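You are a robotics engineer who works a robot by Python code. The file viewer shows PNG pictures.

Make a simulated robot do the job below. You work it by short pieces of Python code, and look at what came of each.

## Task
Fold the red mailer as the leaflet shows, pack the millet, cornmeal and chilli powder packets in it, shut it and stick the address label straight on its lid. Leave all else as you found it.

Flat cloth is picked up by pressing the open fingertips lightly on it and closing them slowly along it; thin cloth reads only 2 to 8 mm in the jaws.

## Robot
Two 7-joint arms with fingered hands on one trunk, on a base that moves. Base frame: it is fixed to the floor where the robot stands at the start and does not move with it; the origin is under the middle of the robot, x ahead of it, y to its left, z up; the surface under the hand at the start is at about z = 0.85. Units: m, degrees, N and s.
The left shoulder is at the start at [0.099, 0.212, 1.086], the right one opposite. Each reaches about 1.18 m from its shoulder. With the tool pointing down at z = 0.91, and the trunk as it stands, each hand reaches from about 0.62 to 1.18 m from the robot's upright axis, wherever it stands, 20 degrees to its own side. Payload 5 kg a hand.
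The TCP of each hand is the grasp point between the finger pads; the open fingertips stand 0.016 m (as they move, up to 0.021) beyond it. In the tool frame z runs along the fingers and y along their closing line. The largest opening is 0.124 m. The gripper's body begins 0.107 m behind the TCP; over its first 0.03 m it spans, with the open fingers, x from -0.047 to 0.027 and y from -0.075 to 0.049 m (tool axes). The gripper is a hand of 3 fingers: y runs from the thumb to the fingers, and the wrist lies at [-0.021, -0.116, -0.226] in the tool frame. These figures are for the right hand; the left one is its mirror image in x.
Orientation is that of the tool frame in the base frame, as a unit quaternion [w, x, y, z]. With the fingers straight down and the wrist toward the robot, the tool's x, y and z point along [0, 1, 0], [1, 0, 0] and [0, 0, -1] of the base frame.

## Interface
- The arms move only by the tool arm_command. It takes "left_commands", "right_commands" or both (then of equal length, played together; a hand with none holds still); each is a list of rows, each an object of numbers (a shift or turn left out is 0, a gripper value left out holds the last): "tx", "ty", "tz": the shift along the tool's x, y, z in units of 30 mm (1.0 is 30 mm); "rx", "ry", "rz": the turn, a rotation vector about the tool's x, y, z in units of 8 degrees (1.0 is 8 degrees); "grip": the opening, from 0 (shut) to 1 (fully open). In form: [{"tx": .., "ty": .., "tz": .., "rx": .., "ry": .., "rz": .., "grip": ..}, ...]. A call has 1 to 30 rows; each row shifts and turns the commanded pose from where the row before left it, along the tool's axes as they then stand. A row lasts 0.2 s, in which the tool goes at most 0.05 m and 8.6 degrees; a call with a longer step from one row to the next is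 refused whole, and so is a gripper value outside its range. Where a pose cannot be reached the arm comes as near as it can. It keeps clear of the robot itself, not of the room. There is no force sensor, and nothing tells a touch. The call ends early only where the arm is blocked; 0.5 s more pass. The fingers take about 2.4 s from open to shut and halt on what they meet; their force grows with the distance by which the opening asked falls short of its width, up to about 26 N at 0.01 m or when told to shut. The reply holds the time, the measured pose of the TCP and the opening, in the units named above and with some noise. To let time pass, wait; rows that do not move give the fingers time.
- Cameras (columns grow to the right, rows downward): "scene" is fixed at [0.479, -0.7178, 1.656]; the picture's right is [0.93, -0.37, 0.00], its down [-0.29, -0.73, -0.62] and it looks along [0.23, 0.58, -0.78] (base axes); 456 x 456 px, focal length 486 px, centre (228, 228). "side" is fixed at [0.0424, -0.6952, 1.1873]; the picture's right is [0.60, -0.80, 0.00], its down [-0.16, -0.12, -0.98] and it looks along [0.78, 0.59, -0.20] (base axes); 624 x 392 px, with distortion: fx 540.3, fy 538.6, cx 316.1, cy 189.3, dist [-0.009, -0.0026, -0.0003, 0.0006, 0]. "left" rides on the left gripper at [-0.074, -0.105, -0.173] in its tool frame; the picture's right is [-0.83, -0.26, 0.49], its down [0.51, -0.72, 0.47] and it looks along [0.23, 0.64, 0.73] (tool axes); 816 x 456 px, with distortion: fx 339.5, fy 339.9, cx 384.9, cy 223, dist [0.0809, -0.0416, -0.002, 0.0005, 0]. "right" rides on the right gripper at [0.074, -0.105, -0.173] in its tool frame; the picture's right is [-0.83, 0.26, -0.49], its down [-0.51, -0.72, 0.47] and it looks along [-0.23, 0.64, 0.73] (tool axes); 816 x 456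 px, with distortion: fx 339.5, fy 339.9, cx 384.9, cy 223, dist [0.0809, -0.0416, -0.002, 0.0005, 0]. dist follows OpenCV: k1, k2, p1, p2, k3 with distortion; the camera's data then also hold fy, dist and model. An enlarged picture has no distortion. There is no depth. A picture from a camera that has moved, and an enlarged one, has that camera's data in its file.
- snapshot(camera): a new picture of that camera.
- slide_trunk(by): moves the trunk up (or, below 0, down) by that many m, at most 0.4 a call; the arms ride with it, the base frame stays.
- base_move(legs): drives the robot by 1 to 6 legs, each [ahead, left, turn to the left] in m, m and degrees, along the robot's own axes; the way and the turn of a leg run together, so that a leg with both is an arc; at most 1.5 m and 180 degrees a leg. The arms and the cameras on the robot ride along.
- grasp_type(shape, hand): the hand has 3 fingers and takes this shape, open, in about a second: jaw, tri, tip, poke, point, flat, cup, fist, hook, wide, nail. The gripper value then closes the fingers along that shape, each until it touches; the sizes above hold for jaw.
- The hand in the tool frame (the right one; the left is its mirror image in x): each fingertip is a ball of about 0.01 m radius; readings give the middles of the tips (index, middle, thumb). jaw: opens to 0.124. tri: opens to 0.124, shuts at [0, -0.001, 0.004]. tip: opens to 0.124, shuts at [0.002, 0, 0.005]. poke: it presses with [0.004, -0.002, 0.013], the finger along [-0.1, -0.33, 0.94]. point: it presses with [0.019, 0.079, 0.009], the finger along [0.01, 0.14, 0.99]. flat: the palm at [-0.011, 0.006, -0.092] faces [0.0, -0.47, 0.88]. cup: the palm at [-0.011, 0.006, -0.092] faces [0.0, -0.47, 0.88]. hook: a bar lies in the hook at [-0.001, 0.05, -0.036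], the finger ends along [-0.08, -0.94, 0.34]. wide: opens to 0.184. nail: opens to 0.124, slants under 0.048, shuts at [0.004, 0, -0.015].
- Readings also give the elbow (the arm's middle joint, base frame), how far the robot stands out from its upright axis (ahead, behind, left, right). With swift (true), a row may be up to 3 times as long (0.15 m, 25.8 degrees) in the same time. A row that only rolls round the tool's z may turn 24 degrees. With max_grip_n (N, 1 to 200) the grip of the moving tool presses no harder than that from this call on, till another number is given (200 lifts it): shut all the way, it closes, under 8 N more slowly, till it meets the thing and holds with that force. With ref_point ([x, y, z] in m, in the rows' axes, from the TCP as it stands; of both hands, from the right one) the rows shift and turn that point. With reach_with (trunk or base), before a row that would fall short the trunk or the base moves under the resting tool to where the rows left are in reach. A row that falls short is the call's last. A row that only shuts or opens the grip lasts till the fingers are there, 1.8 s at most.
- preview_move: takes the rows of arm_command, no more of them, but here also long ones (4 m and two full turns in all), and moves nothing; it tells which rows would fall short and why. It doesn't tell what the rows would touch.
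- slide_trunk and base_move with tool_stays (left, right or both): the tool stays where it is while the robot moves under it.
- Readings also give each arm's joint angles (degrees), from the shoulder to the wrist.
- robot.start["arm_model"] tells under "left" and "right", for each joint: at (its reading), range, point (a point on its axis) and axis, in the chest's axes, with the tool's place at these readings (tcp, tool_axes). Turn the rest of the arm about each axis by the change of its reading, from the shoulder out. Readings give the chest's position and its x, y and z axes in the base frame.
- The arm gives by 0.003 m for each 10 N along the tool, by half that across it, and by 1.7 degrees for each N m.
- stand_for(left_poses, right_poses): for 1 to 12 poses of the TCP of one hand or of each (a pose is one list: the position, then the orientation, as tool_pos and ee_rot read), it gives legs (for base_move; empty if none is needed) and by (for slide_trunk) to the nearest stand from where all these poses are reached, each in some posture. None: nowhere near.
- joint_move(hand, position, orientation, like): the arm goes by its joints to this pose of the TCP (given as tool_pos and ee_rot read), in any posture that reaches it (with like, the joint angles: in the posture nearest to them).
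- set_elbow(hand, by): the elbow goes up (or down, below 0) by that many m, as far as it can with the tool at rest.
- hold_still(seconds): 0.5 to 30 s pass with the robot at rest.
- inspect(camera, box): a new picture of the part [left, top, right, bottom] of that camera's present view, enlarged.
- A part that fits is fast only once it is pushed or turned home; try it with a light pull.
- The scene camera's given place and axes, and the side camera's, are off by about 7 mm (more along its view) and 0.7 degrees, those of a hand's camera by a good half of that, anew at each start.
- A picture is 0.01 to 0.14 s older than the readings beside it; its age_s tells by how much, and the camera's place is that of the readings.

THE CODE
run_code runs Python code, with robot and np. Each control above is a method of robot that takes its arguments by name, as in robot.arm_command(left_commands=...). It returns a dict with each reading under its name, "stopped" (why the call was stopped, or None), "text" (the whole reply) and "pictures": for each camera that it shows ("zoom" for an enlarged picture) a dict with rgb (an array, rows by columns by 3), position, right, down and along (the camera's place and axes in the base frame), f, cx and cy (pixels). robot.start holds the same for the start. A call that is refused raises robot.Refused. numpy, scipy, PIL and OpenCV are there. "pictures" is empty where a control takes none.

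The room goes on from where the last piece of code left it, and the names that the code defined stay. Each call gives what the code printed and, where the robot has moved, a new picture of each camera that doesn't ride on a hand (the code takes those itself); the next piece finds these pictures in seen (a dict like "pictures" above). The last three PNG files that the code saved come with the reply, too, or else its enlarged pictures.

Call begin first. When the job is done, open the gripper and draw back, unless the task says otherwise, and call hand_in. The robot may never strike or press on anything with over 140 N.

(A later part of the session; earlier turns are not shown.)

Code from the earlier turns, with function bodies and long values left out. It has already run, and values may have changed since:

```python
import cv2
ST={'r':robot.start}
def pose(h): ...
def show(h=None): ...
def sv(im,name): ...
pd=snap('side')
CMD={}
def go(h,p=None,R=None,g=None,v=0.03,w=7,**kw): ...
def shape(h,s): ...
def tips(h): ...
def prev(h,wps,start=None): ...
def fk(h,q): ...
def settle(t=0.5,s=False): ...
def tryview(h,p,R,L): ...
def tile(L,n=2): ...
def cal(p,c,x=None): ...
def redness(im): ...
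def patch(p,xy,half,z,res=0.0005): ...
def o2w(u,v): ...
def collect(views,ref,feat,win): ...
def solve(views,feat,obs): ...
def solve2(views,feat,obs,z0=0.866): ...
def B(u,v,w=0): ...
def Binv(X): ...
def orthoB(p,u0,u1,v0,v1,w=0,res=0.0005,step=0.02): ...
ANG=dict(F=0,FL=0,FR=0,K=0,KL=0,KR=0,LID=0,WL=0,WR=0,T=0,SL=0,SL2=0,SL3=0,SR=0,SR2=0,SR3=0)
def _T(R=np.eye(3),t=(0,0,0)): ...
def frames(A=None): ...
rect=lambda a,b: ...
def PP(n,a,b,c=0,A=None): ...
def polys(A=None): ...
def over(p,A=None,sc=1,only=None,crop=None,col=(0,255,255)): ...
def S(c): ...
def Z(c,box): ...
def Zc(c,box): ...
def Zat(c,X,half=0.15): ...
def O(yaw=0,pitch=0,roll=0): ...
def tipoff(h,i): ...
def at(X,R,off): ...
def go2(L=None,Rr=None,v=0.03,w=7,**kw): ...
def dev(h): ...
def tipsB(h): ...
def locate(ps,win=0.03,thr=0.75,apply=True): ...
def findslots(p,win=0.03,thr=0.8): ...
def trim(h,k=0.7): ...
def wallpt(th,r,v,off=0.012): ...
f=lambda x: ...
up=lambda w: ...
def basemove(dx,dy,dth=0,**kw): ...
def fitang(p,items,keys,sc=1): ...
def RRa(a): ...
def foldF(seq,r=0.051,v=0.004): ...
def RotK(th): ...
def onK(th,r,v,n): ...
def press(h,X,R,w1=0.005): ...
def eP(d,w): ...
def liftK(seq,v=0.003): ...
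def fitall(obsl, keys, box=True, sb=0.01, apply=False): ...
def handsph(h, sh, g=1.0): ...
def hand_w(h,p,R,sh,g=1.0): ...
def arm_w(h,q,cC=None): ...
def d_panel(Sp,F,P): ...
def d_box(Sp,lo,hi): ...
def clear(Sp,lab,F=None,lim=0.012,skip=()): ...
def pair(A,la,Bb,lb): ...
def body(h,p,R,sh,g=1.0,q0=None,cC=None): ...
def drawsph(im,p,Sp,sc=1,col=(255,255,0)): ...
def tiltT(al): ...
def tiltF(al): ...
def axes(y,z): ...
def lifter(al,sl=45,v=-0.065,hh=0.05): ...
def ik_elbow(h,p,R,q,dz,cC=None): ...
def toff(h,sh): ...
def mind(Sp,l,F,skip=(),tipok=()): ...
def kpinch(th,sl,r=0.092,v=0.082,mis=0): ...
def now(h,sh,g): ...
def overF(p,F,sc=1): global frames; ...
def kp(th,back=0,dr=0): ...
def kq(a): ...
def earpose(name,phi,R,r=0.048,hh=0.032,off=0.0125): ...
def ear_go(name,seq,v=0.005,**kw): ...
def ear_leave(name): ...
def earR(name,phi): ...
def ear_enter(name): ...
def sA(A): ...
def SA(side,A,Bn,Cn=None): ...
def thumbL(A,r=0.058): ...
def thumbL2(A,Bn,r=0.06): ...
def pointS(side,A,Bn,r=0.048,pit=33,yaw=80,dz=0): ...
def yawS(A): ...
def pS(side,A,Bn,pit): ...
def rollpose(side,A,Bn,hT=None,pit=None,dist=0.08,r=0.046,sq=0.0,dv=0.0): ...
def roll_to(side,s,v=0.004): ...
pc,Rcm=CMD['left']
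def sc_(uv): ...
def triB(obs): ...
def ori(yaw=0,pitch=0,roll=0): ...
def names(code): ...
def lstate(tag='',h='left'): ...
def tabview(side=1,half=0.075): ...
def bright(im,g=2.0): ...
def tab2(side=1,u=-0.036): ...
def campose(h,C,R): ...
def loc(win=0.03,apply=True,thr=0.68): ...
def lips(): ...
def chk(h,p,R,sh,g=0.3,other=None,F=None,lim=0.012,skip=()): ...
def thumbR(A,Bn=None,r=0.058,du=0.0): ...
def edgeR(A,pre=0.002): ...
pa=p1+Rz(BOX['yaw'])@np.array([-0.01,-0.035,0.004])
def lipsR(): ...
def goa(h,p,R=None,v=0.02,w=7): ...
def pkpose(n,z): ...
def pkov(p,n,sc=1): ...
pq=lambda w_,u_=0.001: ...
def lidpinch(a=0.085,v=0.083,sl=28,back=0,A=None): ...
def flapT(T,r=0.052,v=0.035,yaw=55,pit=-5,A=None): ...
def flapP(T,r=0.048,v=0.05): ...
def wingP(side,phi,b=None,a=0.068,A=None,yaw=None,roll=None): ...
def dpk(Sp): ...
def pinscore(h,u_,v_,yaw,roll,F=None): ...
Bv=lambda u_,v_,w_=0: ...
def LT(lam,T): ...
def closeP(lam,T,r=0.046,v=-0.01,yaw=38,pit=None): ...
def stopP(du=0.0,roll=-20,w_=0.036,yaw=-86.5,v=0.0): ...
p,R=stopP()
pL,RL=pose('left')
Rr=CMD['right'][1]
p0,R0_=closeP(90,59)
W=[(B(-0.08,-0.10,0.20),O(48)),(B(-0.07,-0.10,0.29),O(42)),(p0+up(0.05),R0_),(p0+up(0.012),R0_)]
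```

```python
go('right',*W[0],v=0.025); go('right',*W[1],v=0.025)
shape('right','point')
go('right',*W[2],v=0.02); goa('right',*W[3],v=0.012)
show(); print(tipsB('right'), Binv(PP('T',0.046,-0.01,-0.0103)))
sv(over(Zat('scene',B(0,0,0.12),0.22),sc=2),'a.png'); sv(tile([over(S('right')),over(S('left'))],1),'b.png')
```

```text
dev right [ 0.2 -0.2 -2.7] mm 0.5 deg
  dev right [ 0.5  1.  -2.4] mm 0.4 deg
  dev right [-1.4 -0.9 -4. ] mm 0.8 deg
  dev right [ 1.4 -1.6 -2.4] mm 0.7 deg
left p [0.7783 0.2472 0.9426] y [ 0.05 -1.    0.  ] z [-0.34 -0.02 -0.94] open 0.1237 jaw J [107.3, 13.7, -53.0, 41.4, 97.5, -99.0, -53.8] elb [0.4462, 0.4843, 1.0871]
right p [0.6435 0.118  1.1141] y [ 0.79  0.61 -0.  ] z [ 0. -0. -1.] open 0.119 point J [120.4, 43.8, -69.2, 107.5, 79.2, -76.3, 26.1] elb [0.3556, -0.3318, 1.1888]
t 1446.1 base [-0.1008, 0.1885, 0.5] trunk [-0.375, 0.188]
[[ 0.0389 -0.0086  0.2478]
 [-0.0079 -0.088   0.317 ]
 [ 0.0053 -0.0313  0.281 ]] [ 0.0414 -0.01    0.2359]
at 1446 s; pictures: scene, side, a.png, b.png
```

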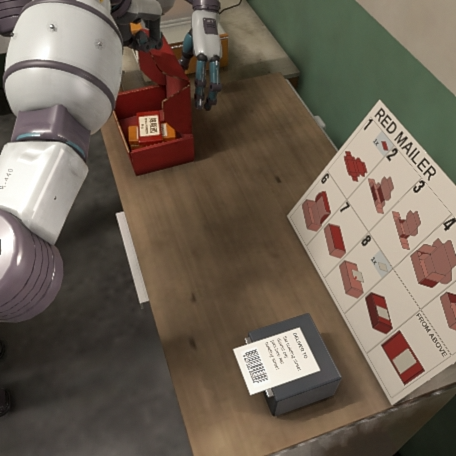

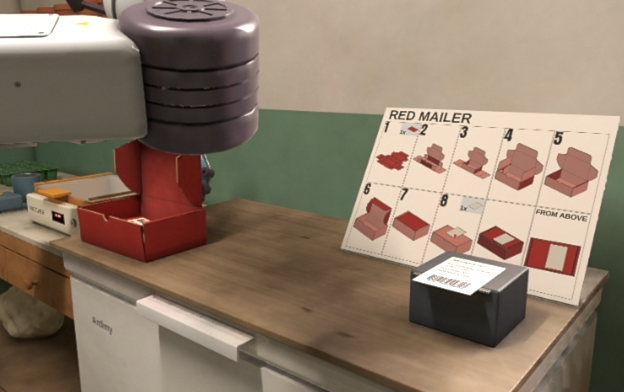

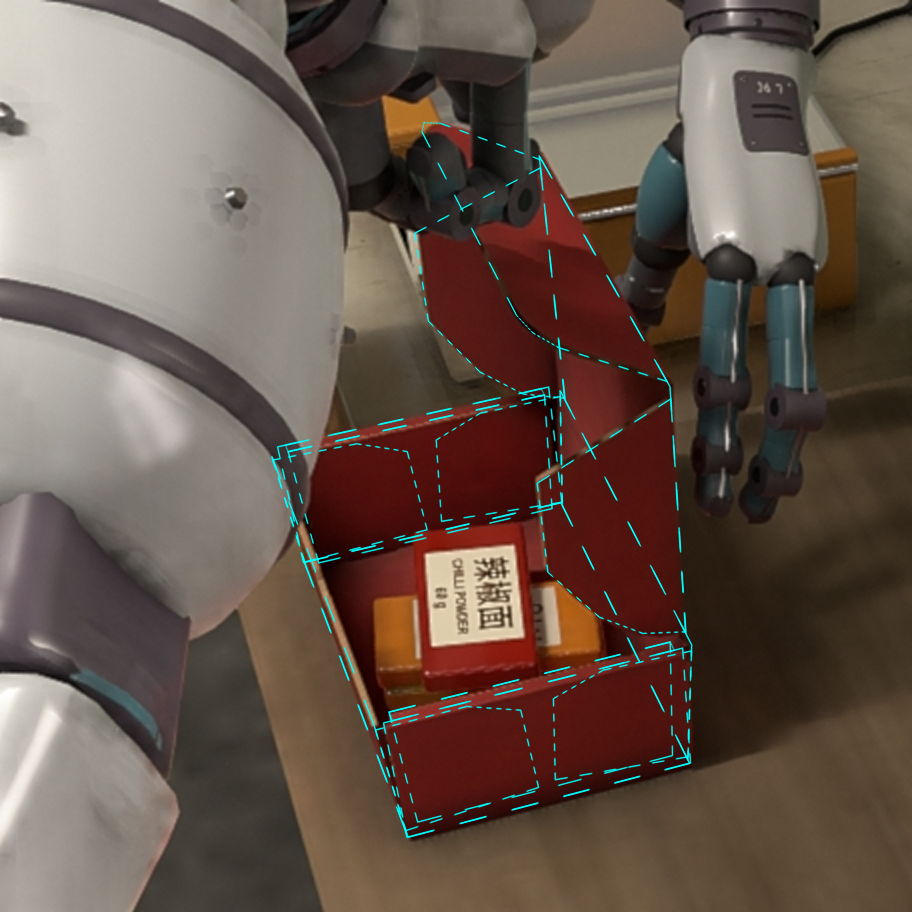

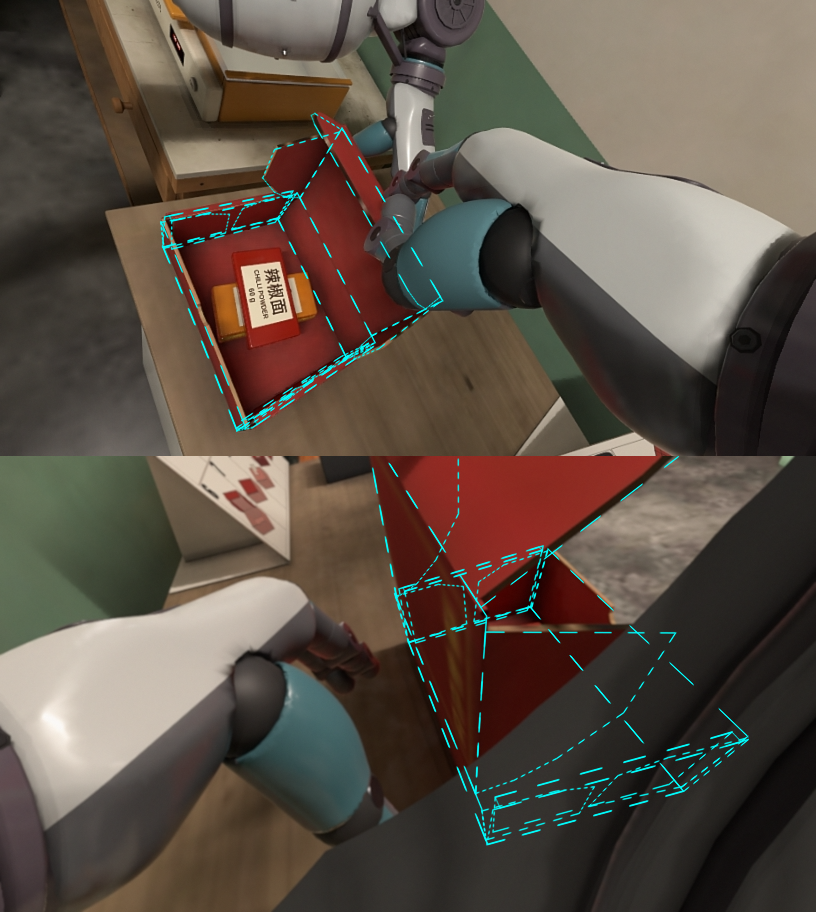

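```python
print(toff('right','point'), ST['r']['right_fingertips'])
TP=np.array(ST['r']['right_fingertips'][0])
def closeP(lam,T,r=0.046,v=-0.01,yaw=38,pit=None):
    pit=np.interp(lam,[30,90],[10,0]) if pit is None else pit
    R=O(yaw,pit); return at(PP('T',r,v,-0.0103,LT(lam,T)),R,TP),R
def look(A=None,c=(0,0,0.1)):
    global pa,pb,pc,pd
    pa=Zat('scene',B(*c),0.2); pb=Zat('side',B(*c),0.22); pc=S('right'); pd=S('left')
    sv(over(pa,A,sc=2),'a.png'); sv(over(pb,A,sc=1.5),'b.png'); sv(tile([over(pc,A),over(pd,A)],1),'c.png')
for s in [(90,59),(90,72),(82,78)]:
    go('right',*closeP(*s),v=0.004); print(s,tipsB('right')[0],dev('right'))
look(LT(82,78))
```

```text
[ 0.0194  0.0775 -0.0002] [[0.0194, 0.077, 0.0003], [-0.0138, -0.0091, -0.0687], [0.0225, 0.0366, -0.0329]]
(90, 59) [ 0.0398 -0.0096  0.2353] [-0.6 -0.1 -0.4]
(90, 72) [ 0.0339 -0.0076  0.2277] [-0.1  1.9  0.3]
(82, 78) [ 0.0135 -0.0096  0.2175] [0.  0.1 1.7]
at 1450 s; pictures: scene, side, a.png, b.png, c.png
```

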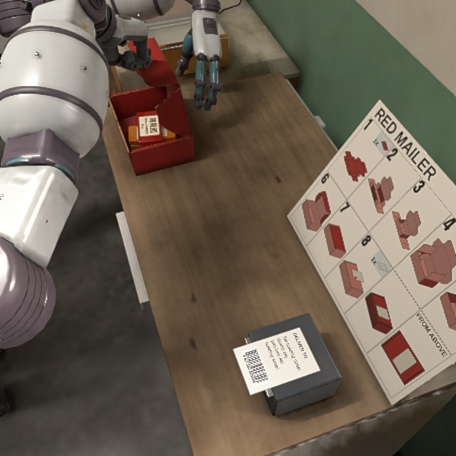

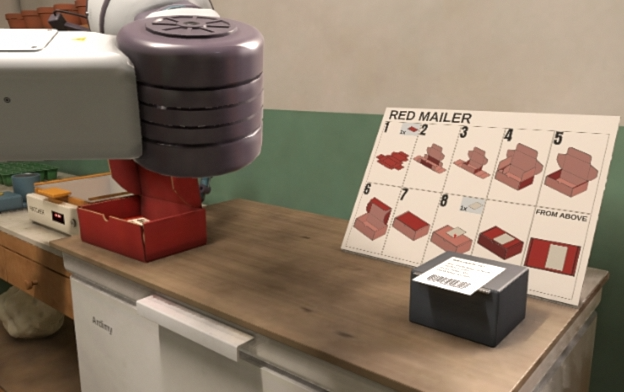

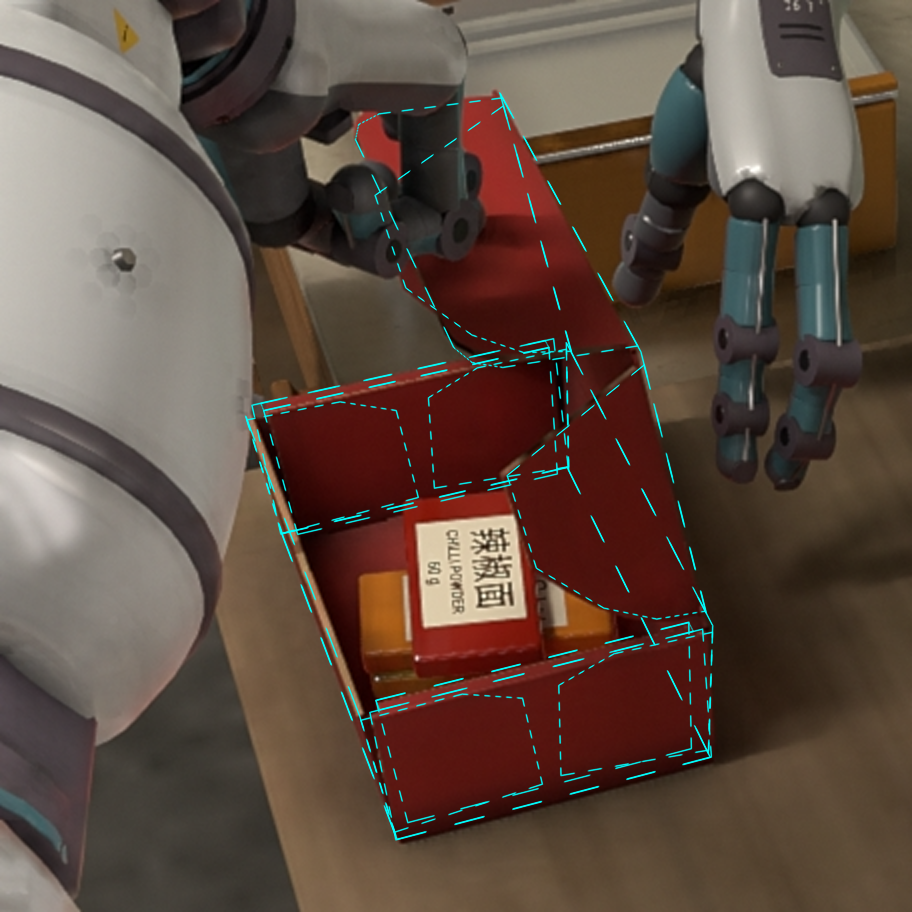

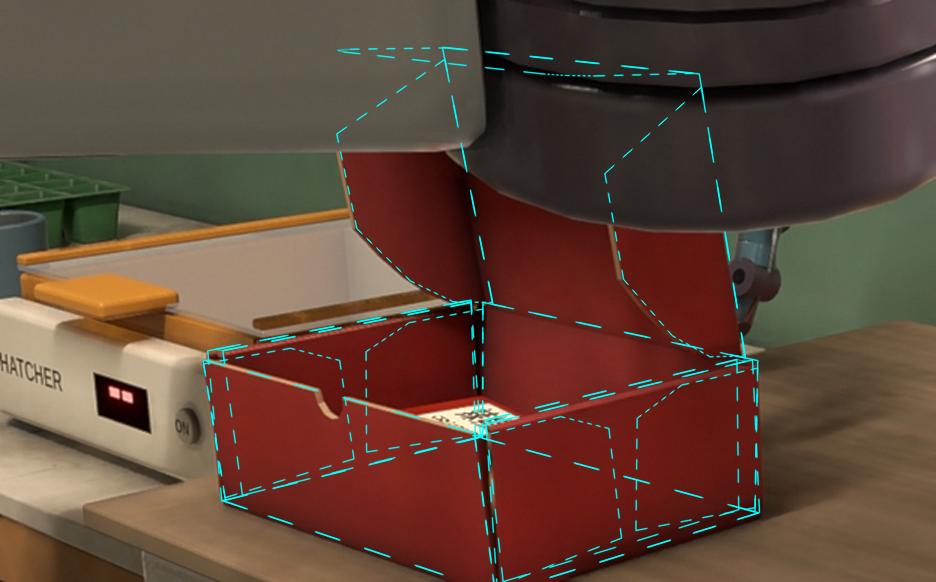

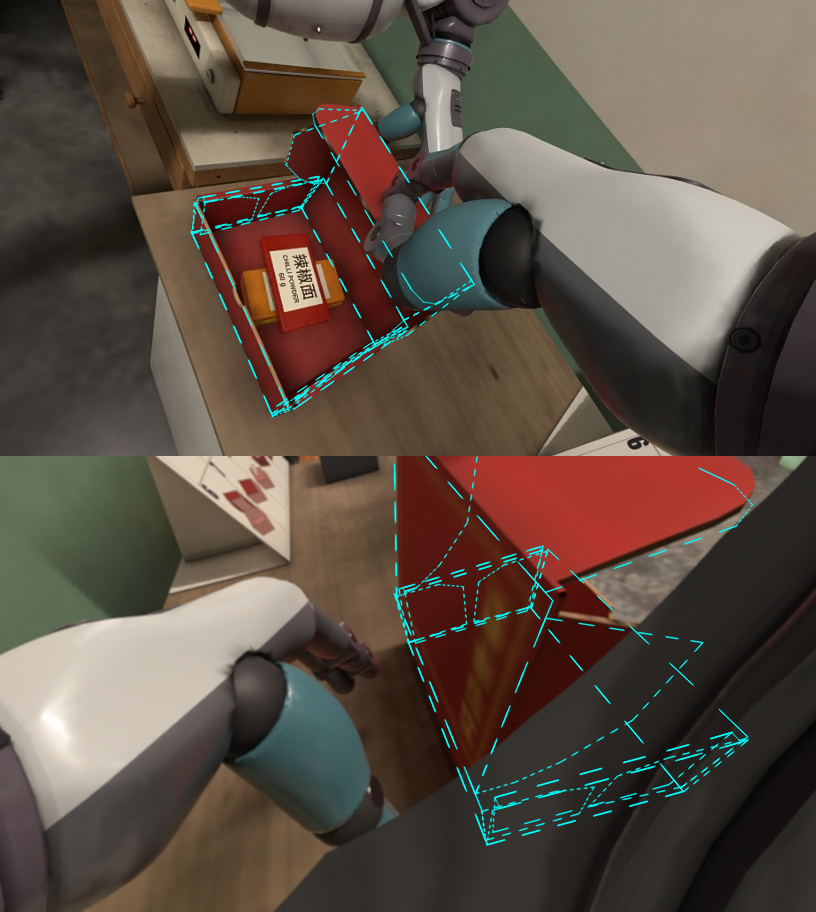

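```python
go('right',*closeP(72,81),v=0.004); print(tipsB('right')[0],dev('right'))
F=frames(LT(72,81))
for q in [stopP(0.02,w_=0.04,v=0.02),stopP(0.001,v=0.01)]: print(chk('left',*q,'jaw',1.0,F=F,lim=0.02,other=(*pose('right'),'point',1.0)))
go('left',*stopP(0.02,w_=0.04,v=0.02),v=0.01)
goa('left',*stopP(0.008,v=0.01),v=0.006); print(tipsB('left'))
go('left',*stopP(0.001,v=0.01),v=0.002); print(tipsB('left'))
go('right',*closeP(62,84),v=0.004); print(tipsB('right')[0],dev('right'))
look(LT(62,84))
```

```text
dev right [-1.4  2.5  0.7] mm 0.3 deg
[-0.0146 -0.0073  0.2009] [-1.4  2.5  0.7]
[True, [104.0, 13.0, -54.0, 46.0, 97.0, -96.0, -51.0], {'K': ('th2', 18), 'LID': ('th1', 18)}, ('bulge', 'ixT', 133)]
[True, [102.0, 15.0, -53.0, 52.0, 97.0, -95.0, -47.0], {'K': ('th2', -1), 'KL': ('thT', 16), 'LID': ('th1', 0), 'WL': ('th1', 13), 'SL': ('thT', 20), 'SL3': ('thT', 16)}, ('th0', 'ixT', 115)]
[[ 0.0912 -0.0619  0.0376]
 [ 0.1136 -0.0612  0.0275]
 [ 0.0919  0.083   0.0359]]
[[ 0.0843 -0.0606  0.0393]
 [ 0.1067 -0.0599  0.0292]
 [ 0.085   0.0843  0.0376]]
[-0.0348 -0.0101  0.1824] [-1.3  0.6  1. ]
at 1459 s; pictures: scene, side, a.png, b.png, c.png
```

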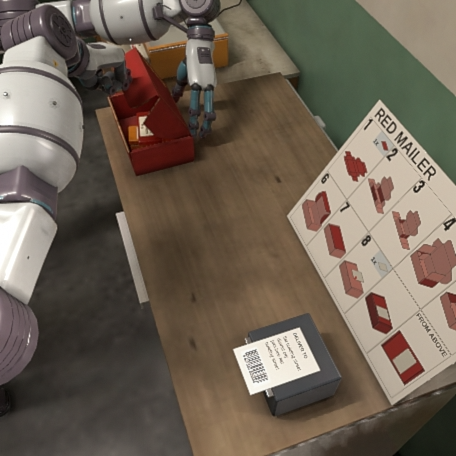

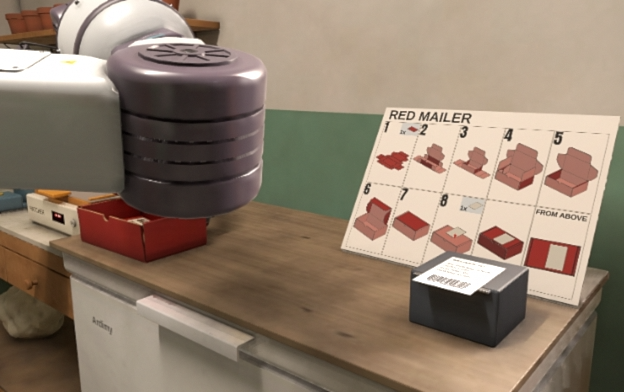

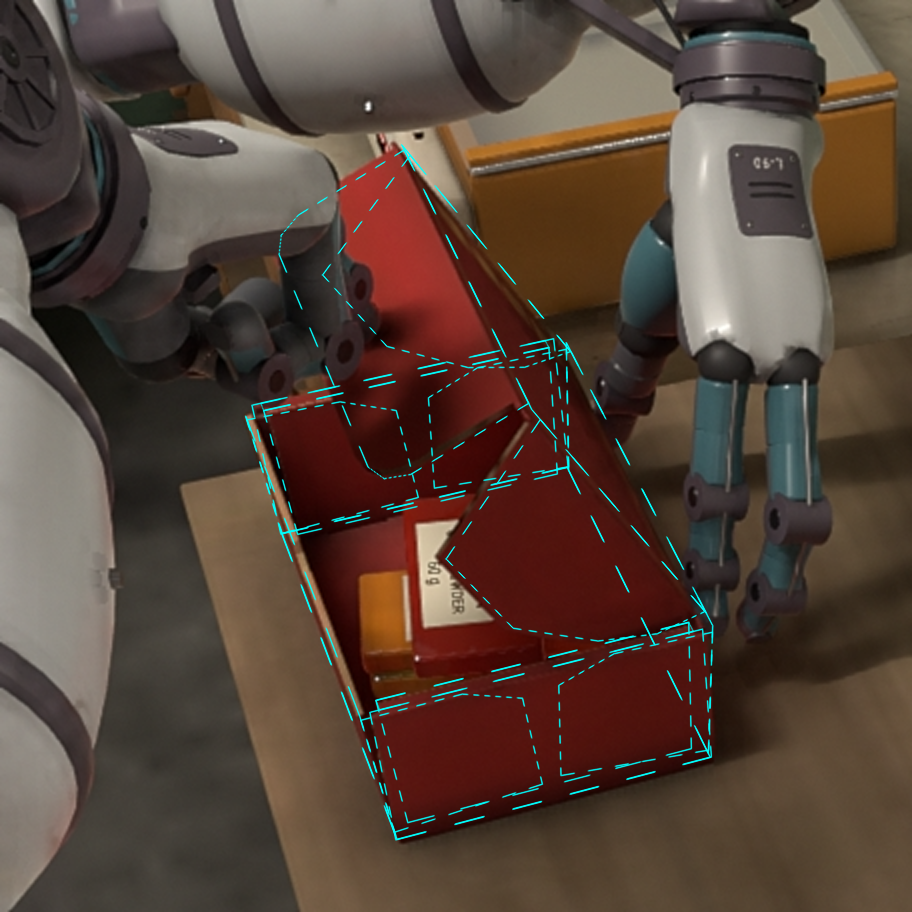

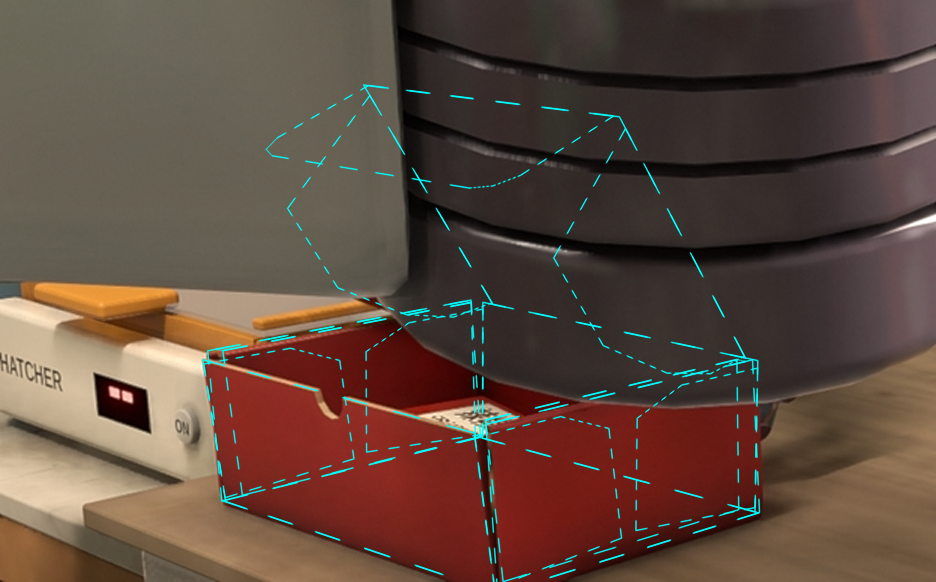

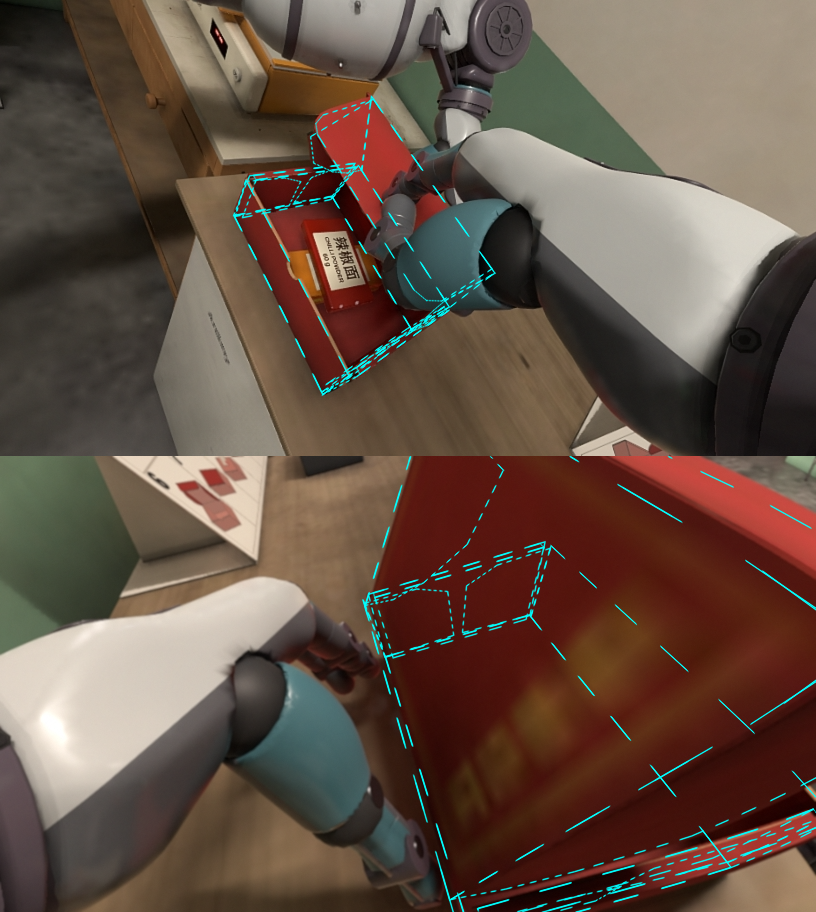

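```python
go('right',*closeP(57,86),v=0.003); print(tipsB('right')[0],dev('right'))
go('right',*closeP(52,88),v=0.003); print(tipsB('right')[0],dev('right'),tipsB('left'))
look(LT(51,88))
z=Zat('scene',B(0.02,-0.1,0.08),0.08); z2=Zat('right',B(0.02,0.1,0.08),0.09)
sv(np.hstack([bright(z['rgb']) if False else np.asarray(z['rgb']),np.asarray(z2['rgb'])]).astype(np.uint8),'b.png')
```

```text
[-0.0434 -0.0094  0.1719] [-0.6 -0.   1.4]
[-0.051  -0.0088  0.1588] [-0.7  0.6  1. ] [[ 0.0838 -0.0607  0.0397]
 [ 0.1062 -0.06    0.0296]
 [ 0.0845  0.0842  0.038 ]]
Traceback (most recent call last):
  File "code191", line 6, in <module>
    sv(np.hstack([bright(z['rgb']) if False else np.asarray(z['rgb']),np.asarray(z2['rgb'])]).astype(np.uint8),'b.png')
       ~~~~~~~~~^^^^^^^^^^^^^^^^^^^^^^^^^^^^^^^^^^^^^^^^^^^^^^^^^^^^^^^^^^^^^^^^^^^^^^^^^^^^^
ValueError: all the input array dimensions except for the concatenation axis must match exactly, but along dimension 0, the array at index 0 has size 456 and the array at index 1 has size 453
at 1462 s; pictures: scene, side, a.png, b.png, c.png
```

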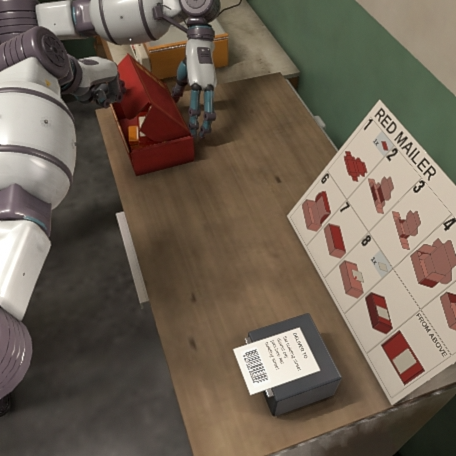

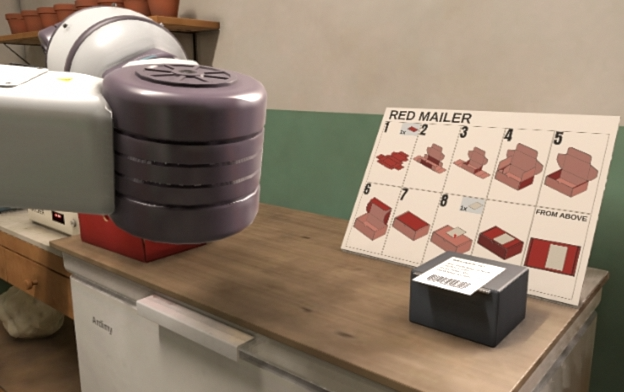

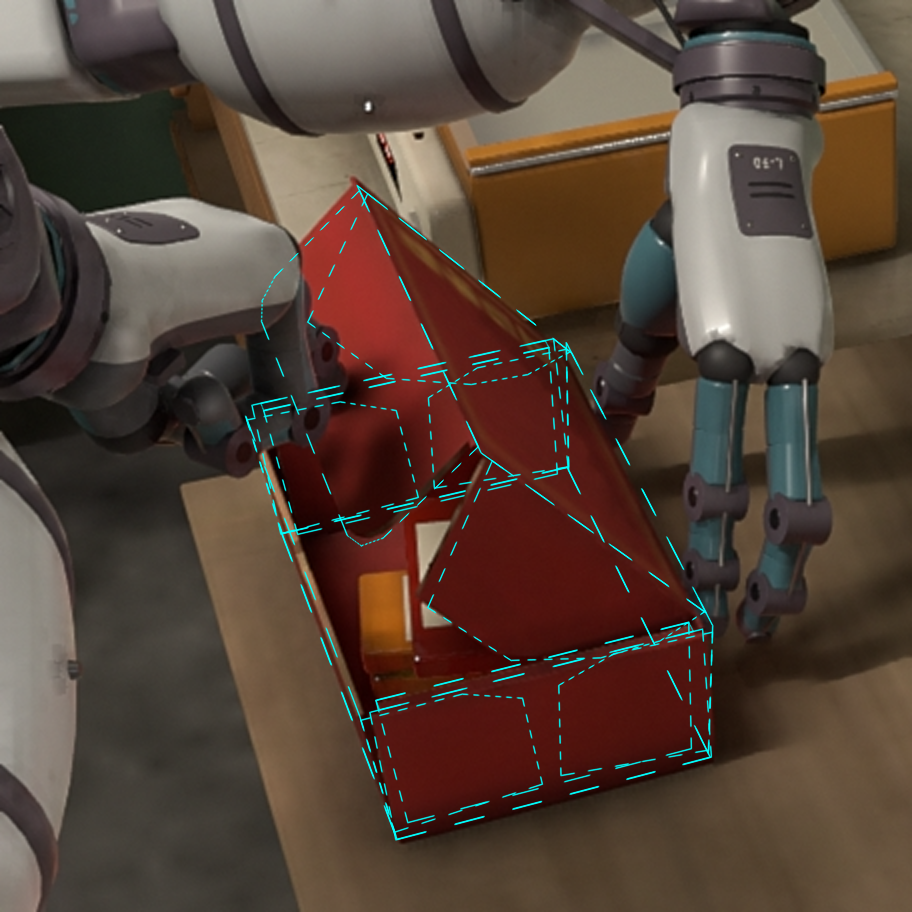

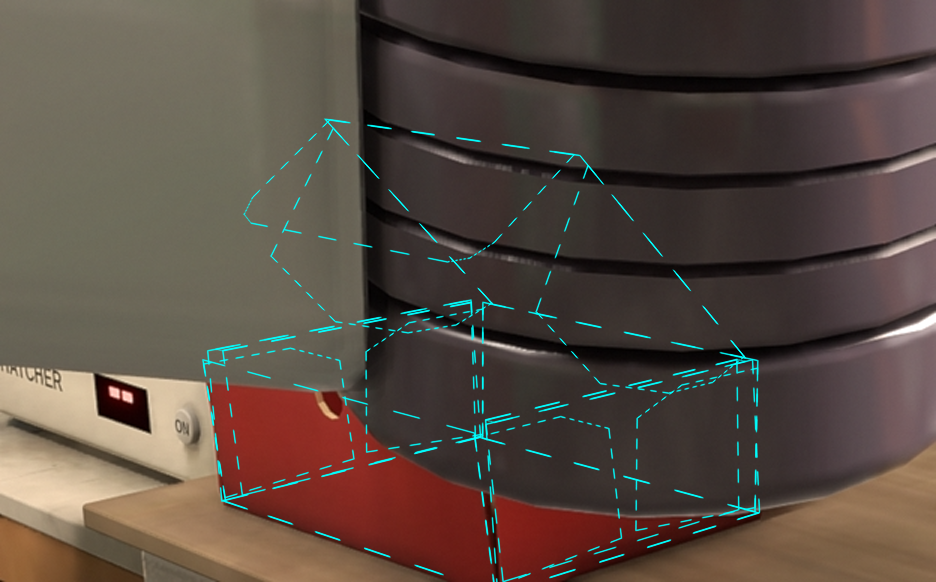

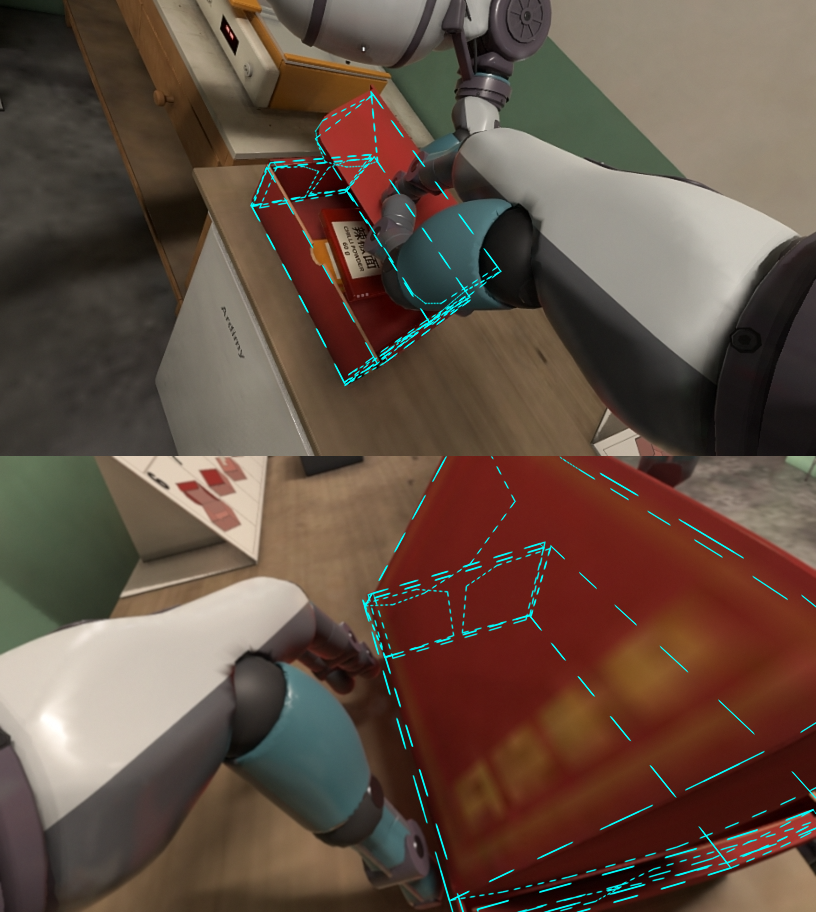

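```python
go('right',*closeP(48,90),v=0.003); print(tipsB('right')[0],dev('right'))
z=Zat('scene',B(0.01,-0.1,0.08),0.085); z2=Zat('right',B(0.0,0.1,0.08),0.09); z3=S('left')
def br(p,g=0.6,sc=1):
    im=(255*(np.asarray(p['rgb'] if isinstance(p,dict) else p)/255.)**g).astype(np.uint8)
    return cv2.resize(im,None,fx=sc,fy=sc,interpolation=cv2.INTER_CUBIC) if sc!=1 else im
sv(br(z,sc=2),'a.png'); sv(br(z2),'b.png'); sv(br(z3),'c.png')
```

```text
dev right [-2.   1.3  1.4] mm 0.7 deg
[-0.0573 -0.008   0.149 ] [-2.   1.3  1.4]
at 1464 s; pictures: scene, side, a.png, b.png, c.png
```

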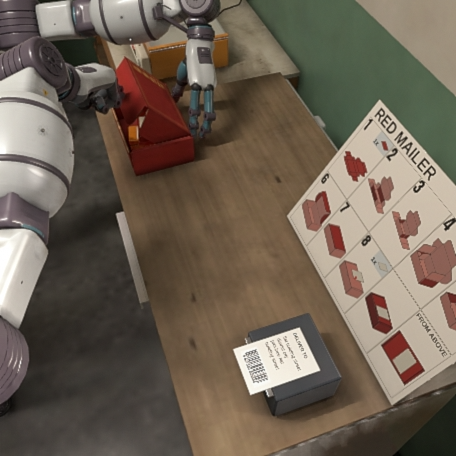

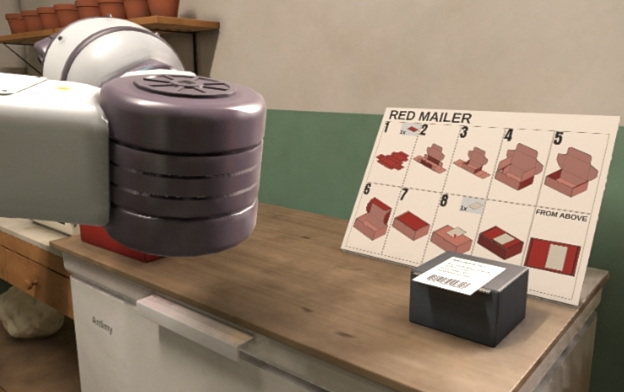

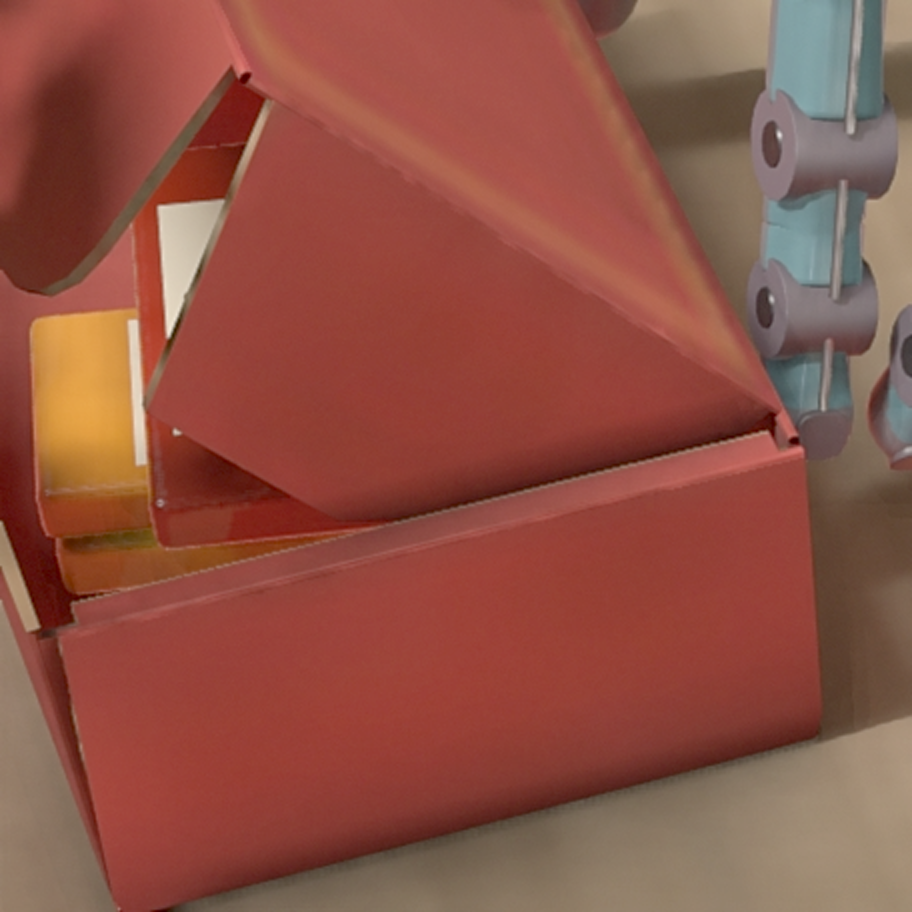

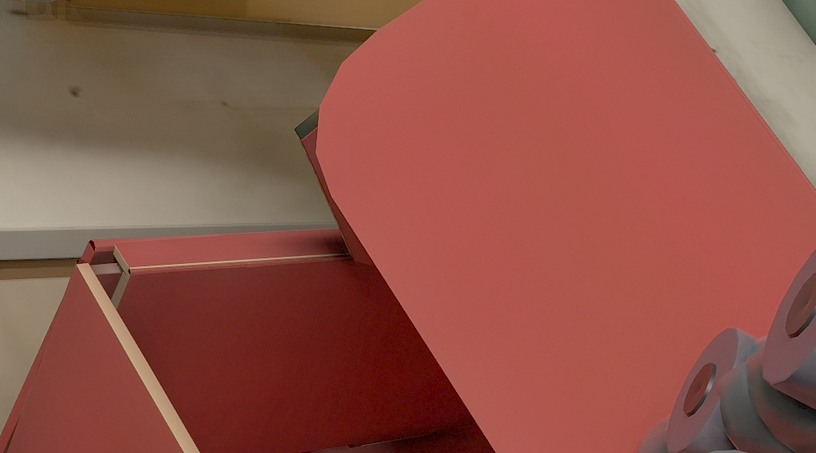

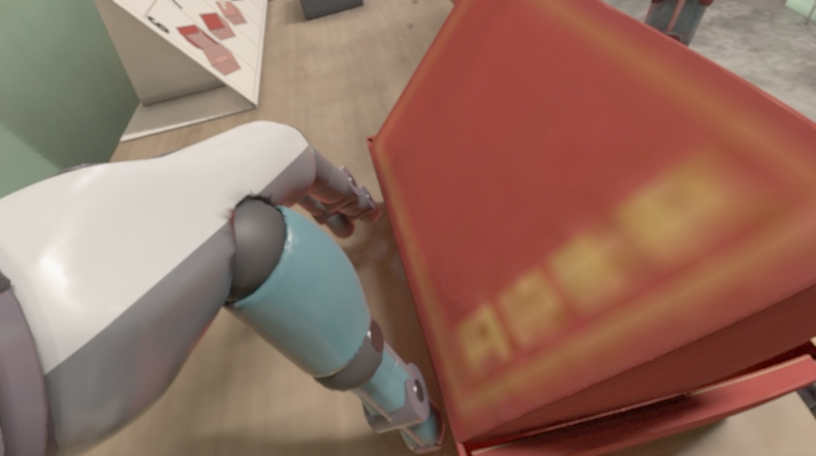

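```python
for s in [(44,92),(40,95),(37,98)]:
    go('right',*closeP(*s),v=0.003); print(s,tipsB('right')[0],dev('right'))
print(tipsB('left'),dev('left'))
pa=Zat('scene',B(0,0,0.08),0.16); pc=S('right'); pz=Zat('right',B(-0.05,0.07,0.08),0.12)
A=LT(37,98)
sv(over({**pa,'rgb':br(pa,0.7)},A,sc=2),'a.png'); sv(over({**pc,'rgb':br(pc,0.7)},A,sc=1.5),'b.png'); sv(over({**pz,'rgb':br(pz,0.7)},A),'c.png')
```

```text
dev right [-2.4  1.2  2.1] mm 0.4 deg
(44, 92) [-0.0615 -0.0084  0.139 ] [-2.4  1.2  2.1]
(40, 95) [-0.0643 -0.0096  0.1222] [-1.7  1.1 -1.2]
(37, 98) [-0.0632 -0.009   0.117 ] [-1.7  0.7  0.7]
[[ 0.0838 -0.0592  0.0398]
 [ 0.1066 -0.0598  0.0294]
 [ 0.0849  0.0844  0.0378]] [-0.4  0.9  1.6]
at 1468 s; pictures: scene, side, a.png, b.png, c.png
```

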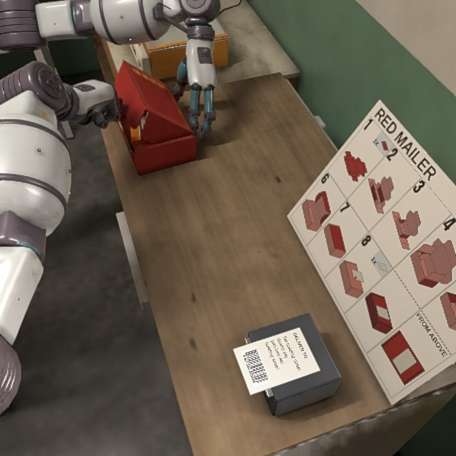

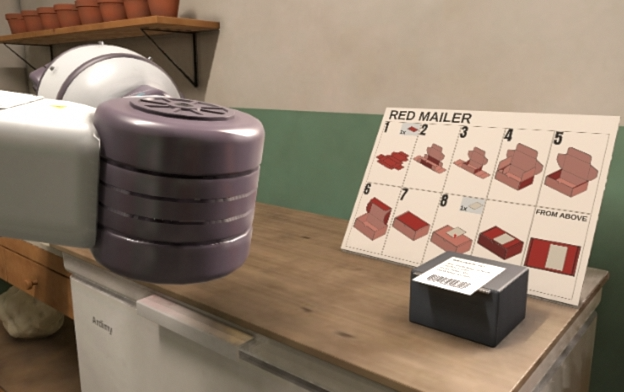

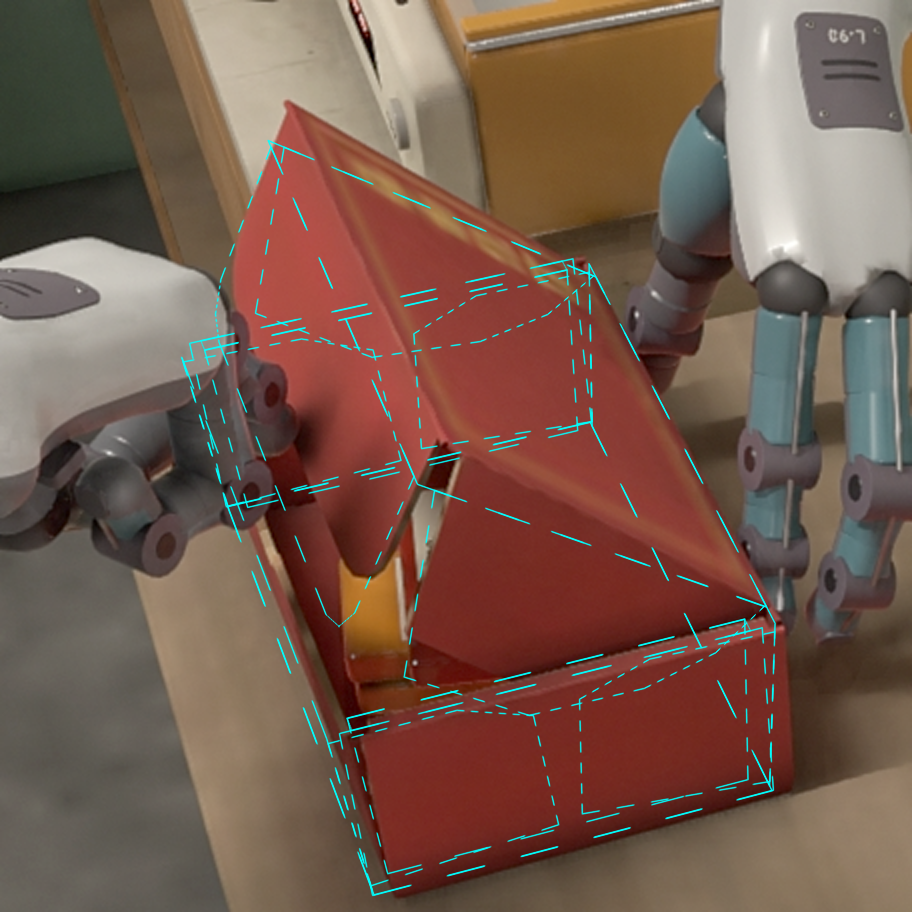

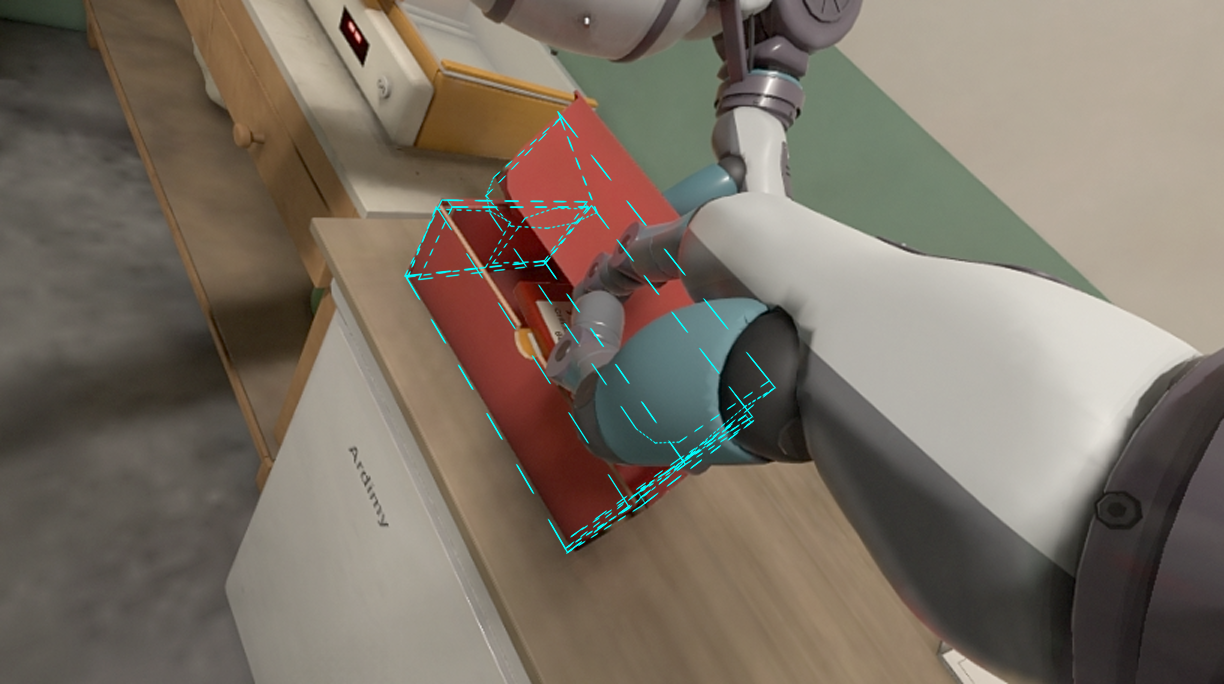

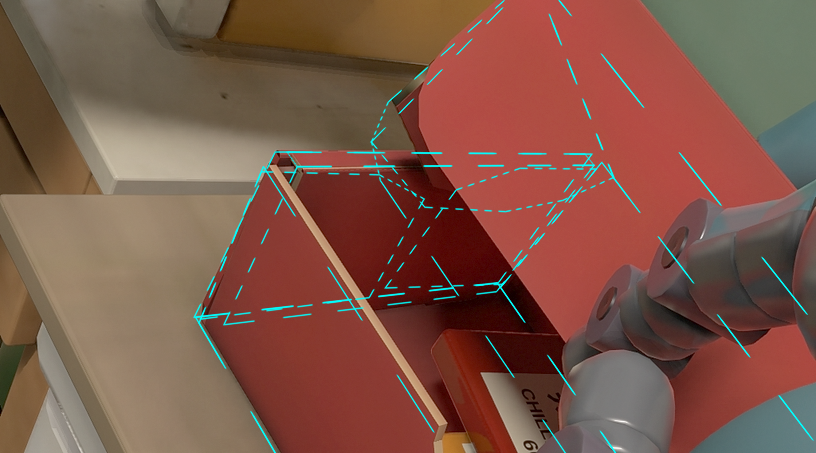

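```python
ANG.update(LT(45,105))
obs=[(pa,2,[('LID',0.133,0.096,(289,103)),('LID',0.133,-0.096,(442,444)),('floor',-0.0695,-0.107,(397,897)),('floor',0.0695,-0.107,(793,788)),('T',0.066,-0.075,(345,566)),('T',0.052,-0.092,(385,573)),('K',0.0705,-0.104,(782,626))]),
     (pc,1.5,[('LID',0.133,0.096,(578,93)),('floor',-0.0695,0.107,(410,277)),('floor',-0.0695,-0.107,(574,548))]),
     (pz,1,[('T',0.066,0.075,(421,131)),('T',0.062,0.086,(419,90)),('F',0.0675,-0.1045,(275,167))])]
fitall(obs,['K','LID','T','F'],apply=True)
print('lam',180-ANG['K']-ANG['LID'])
t=tips('right')[0]; print('finger in flap frame',(np.linalg.inv(frames()['T'])@np.r_[t,1]).round(4))
print('flap tip',Binv(PP('T',0.066,0)),'front top',Binv(PP('F',0.0675,0)),'left tips',tipsB('left'))
sv(over({**pa,'rgb':br(pa,0.7)},sc=2),'a.png'); sv(over({**pz,'rgb':br(pz,0.7)}),'c.png')
```

```text
{'K': 90.1, 'LID': 45.4, 'T': 101.7, 'F': 86.5} box [ 0.0053 -0.0001  0.7546] res mm [ 0.1 -1.3  2.7 -1.4 -1.1 -1.9 -1.3 -1.5 -0.4  1.7 -2.8 -1.2 -2.1 -2.3  2.   0.3  0.5 -0.7  0.9 -0.1  0.9  2.4 -1.2  3.   0.1  1.6]
lam 44.44853396279656
finger in flap frame [ 0.0624 -0.0081 -0.0109  1.    ]
flap tip [-0.0613  0.      0.1081] front top [-0.0736  0.      0.0674] left tips [[ 0.0778 -0.0602  0.0398]
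 [ 0.1006 -0.0611  0.0294]
 [ 0.0808  0.0834  0.0378]]
at 1468 s; pictures: a.png, c.png
```

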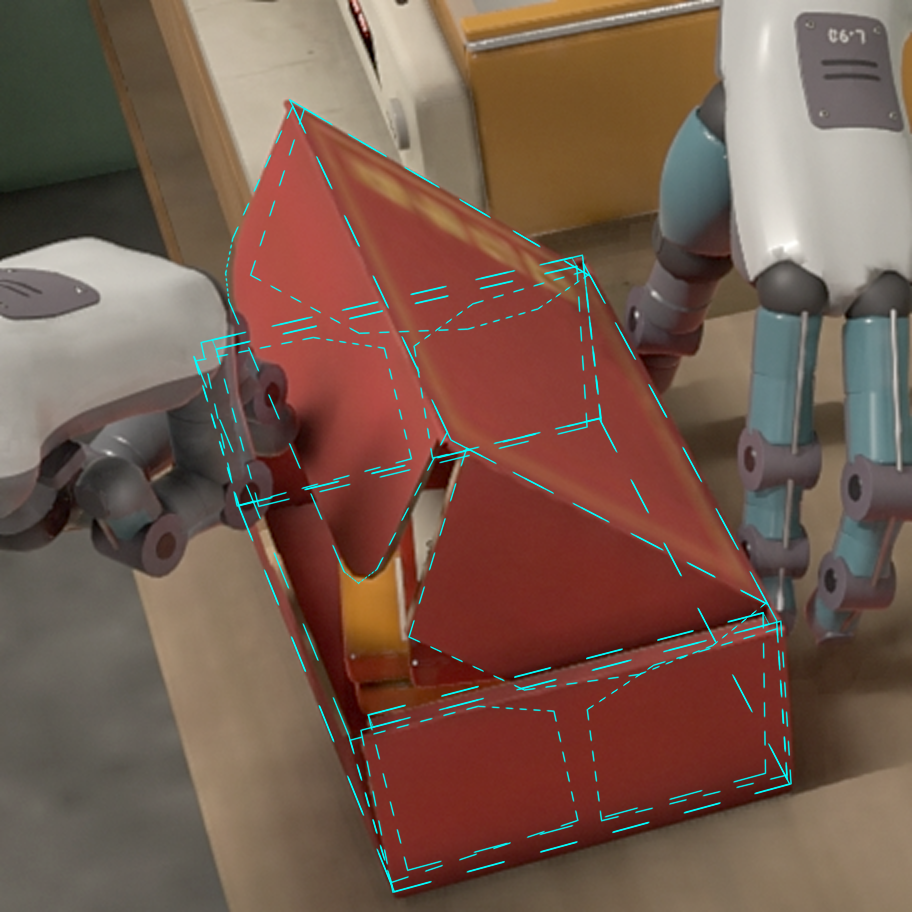

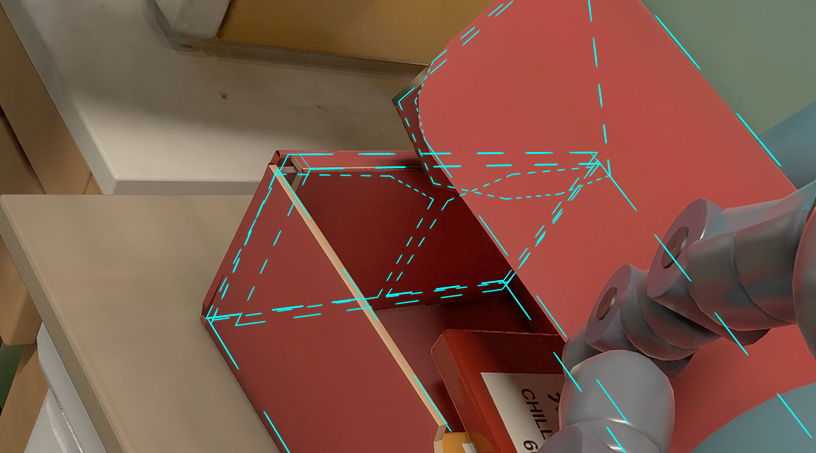

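```python
for s in [(49,94),(55,85),(62,74),(68,62)]:
    go('right',*closeP(*s,r=0.057),v=0.004); print(s,tipsB('right')[0],dev('right'))
p,R=closeP(68,62,r=0.057); go('right',p+Bv(-0.015,0,0.03),v=0.006)
look(LT(68,64))
```

```text
dev right [0.2 2.8 0.8] mm 0.4 deg
(49, 94) [-0.0658 -0.0093  0.1389] [0.2 2.8 0.8]
(55, 85) [-0.0631 -0.009   0.1623] [-1.   0.1  0.4]
(62, 74) [-0.0507 -0.0078  0.186 ] [-0.7  1.6 -0.9]
(68, 62) [-0.0355 -0.0079  0.2126] [-0.4  1.4  2. ]
at 1477 s; pictures: scene, side, a.png, b.png, c.png
```

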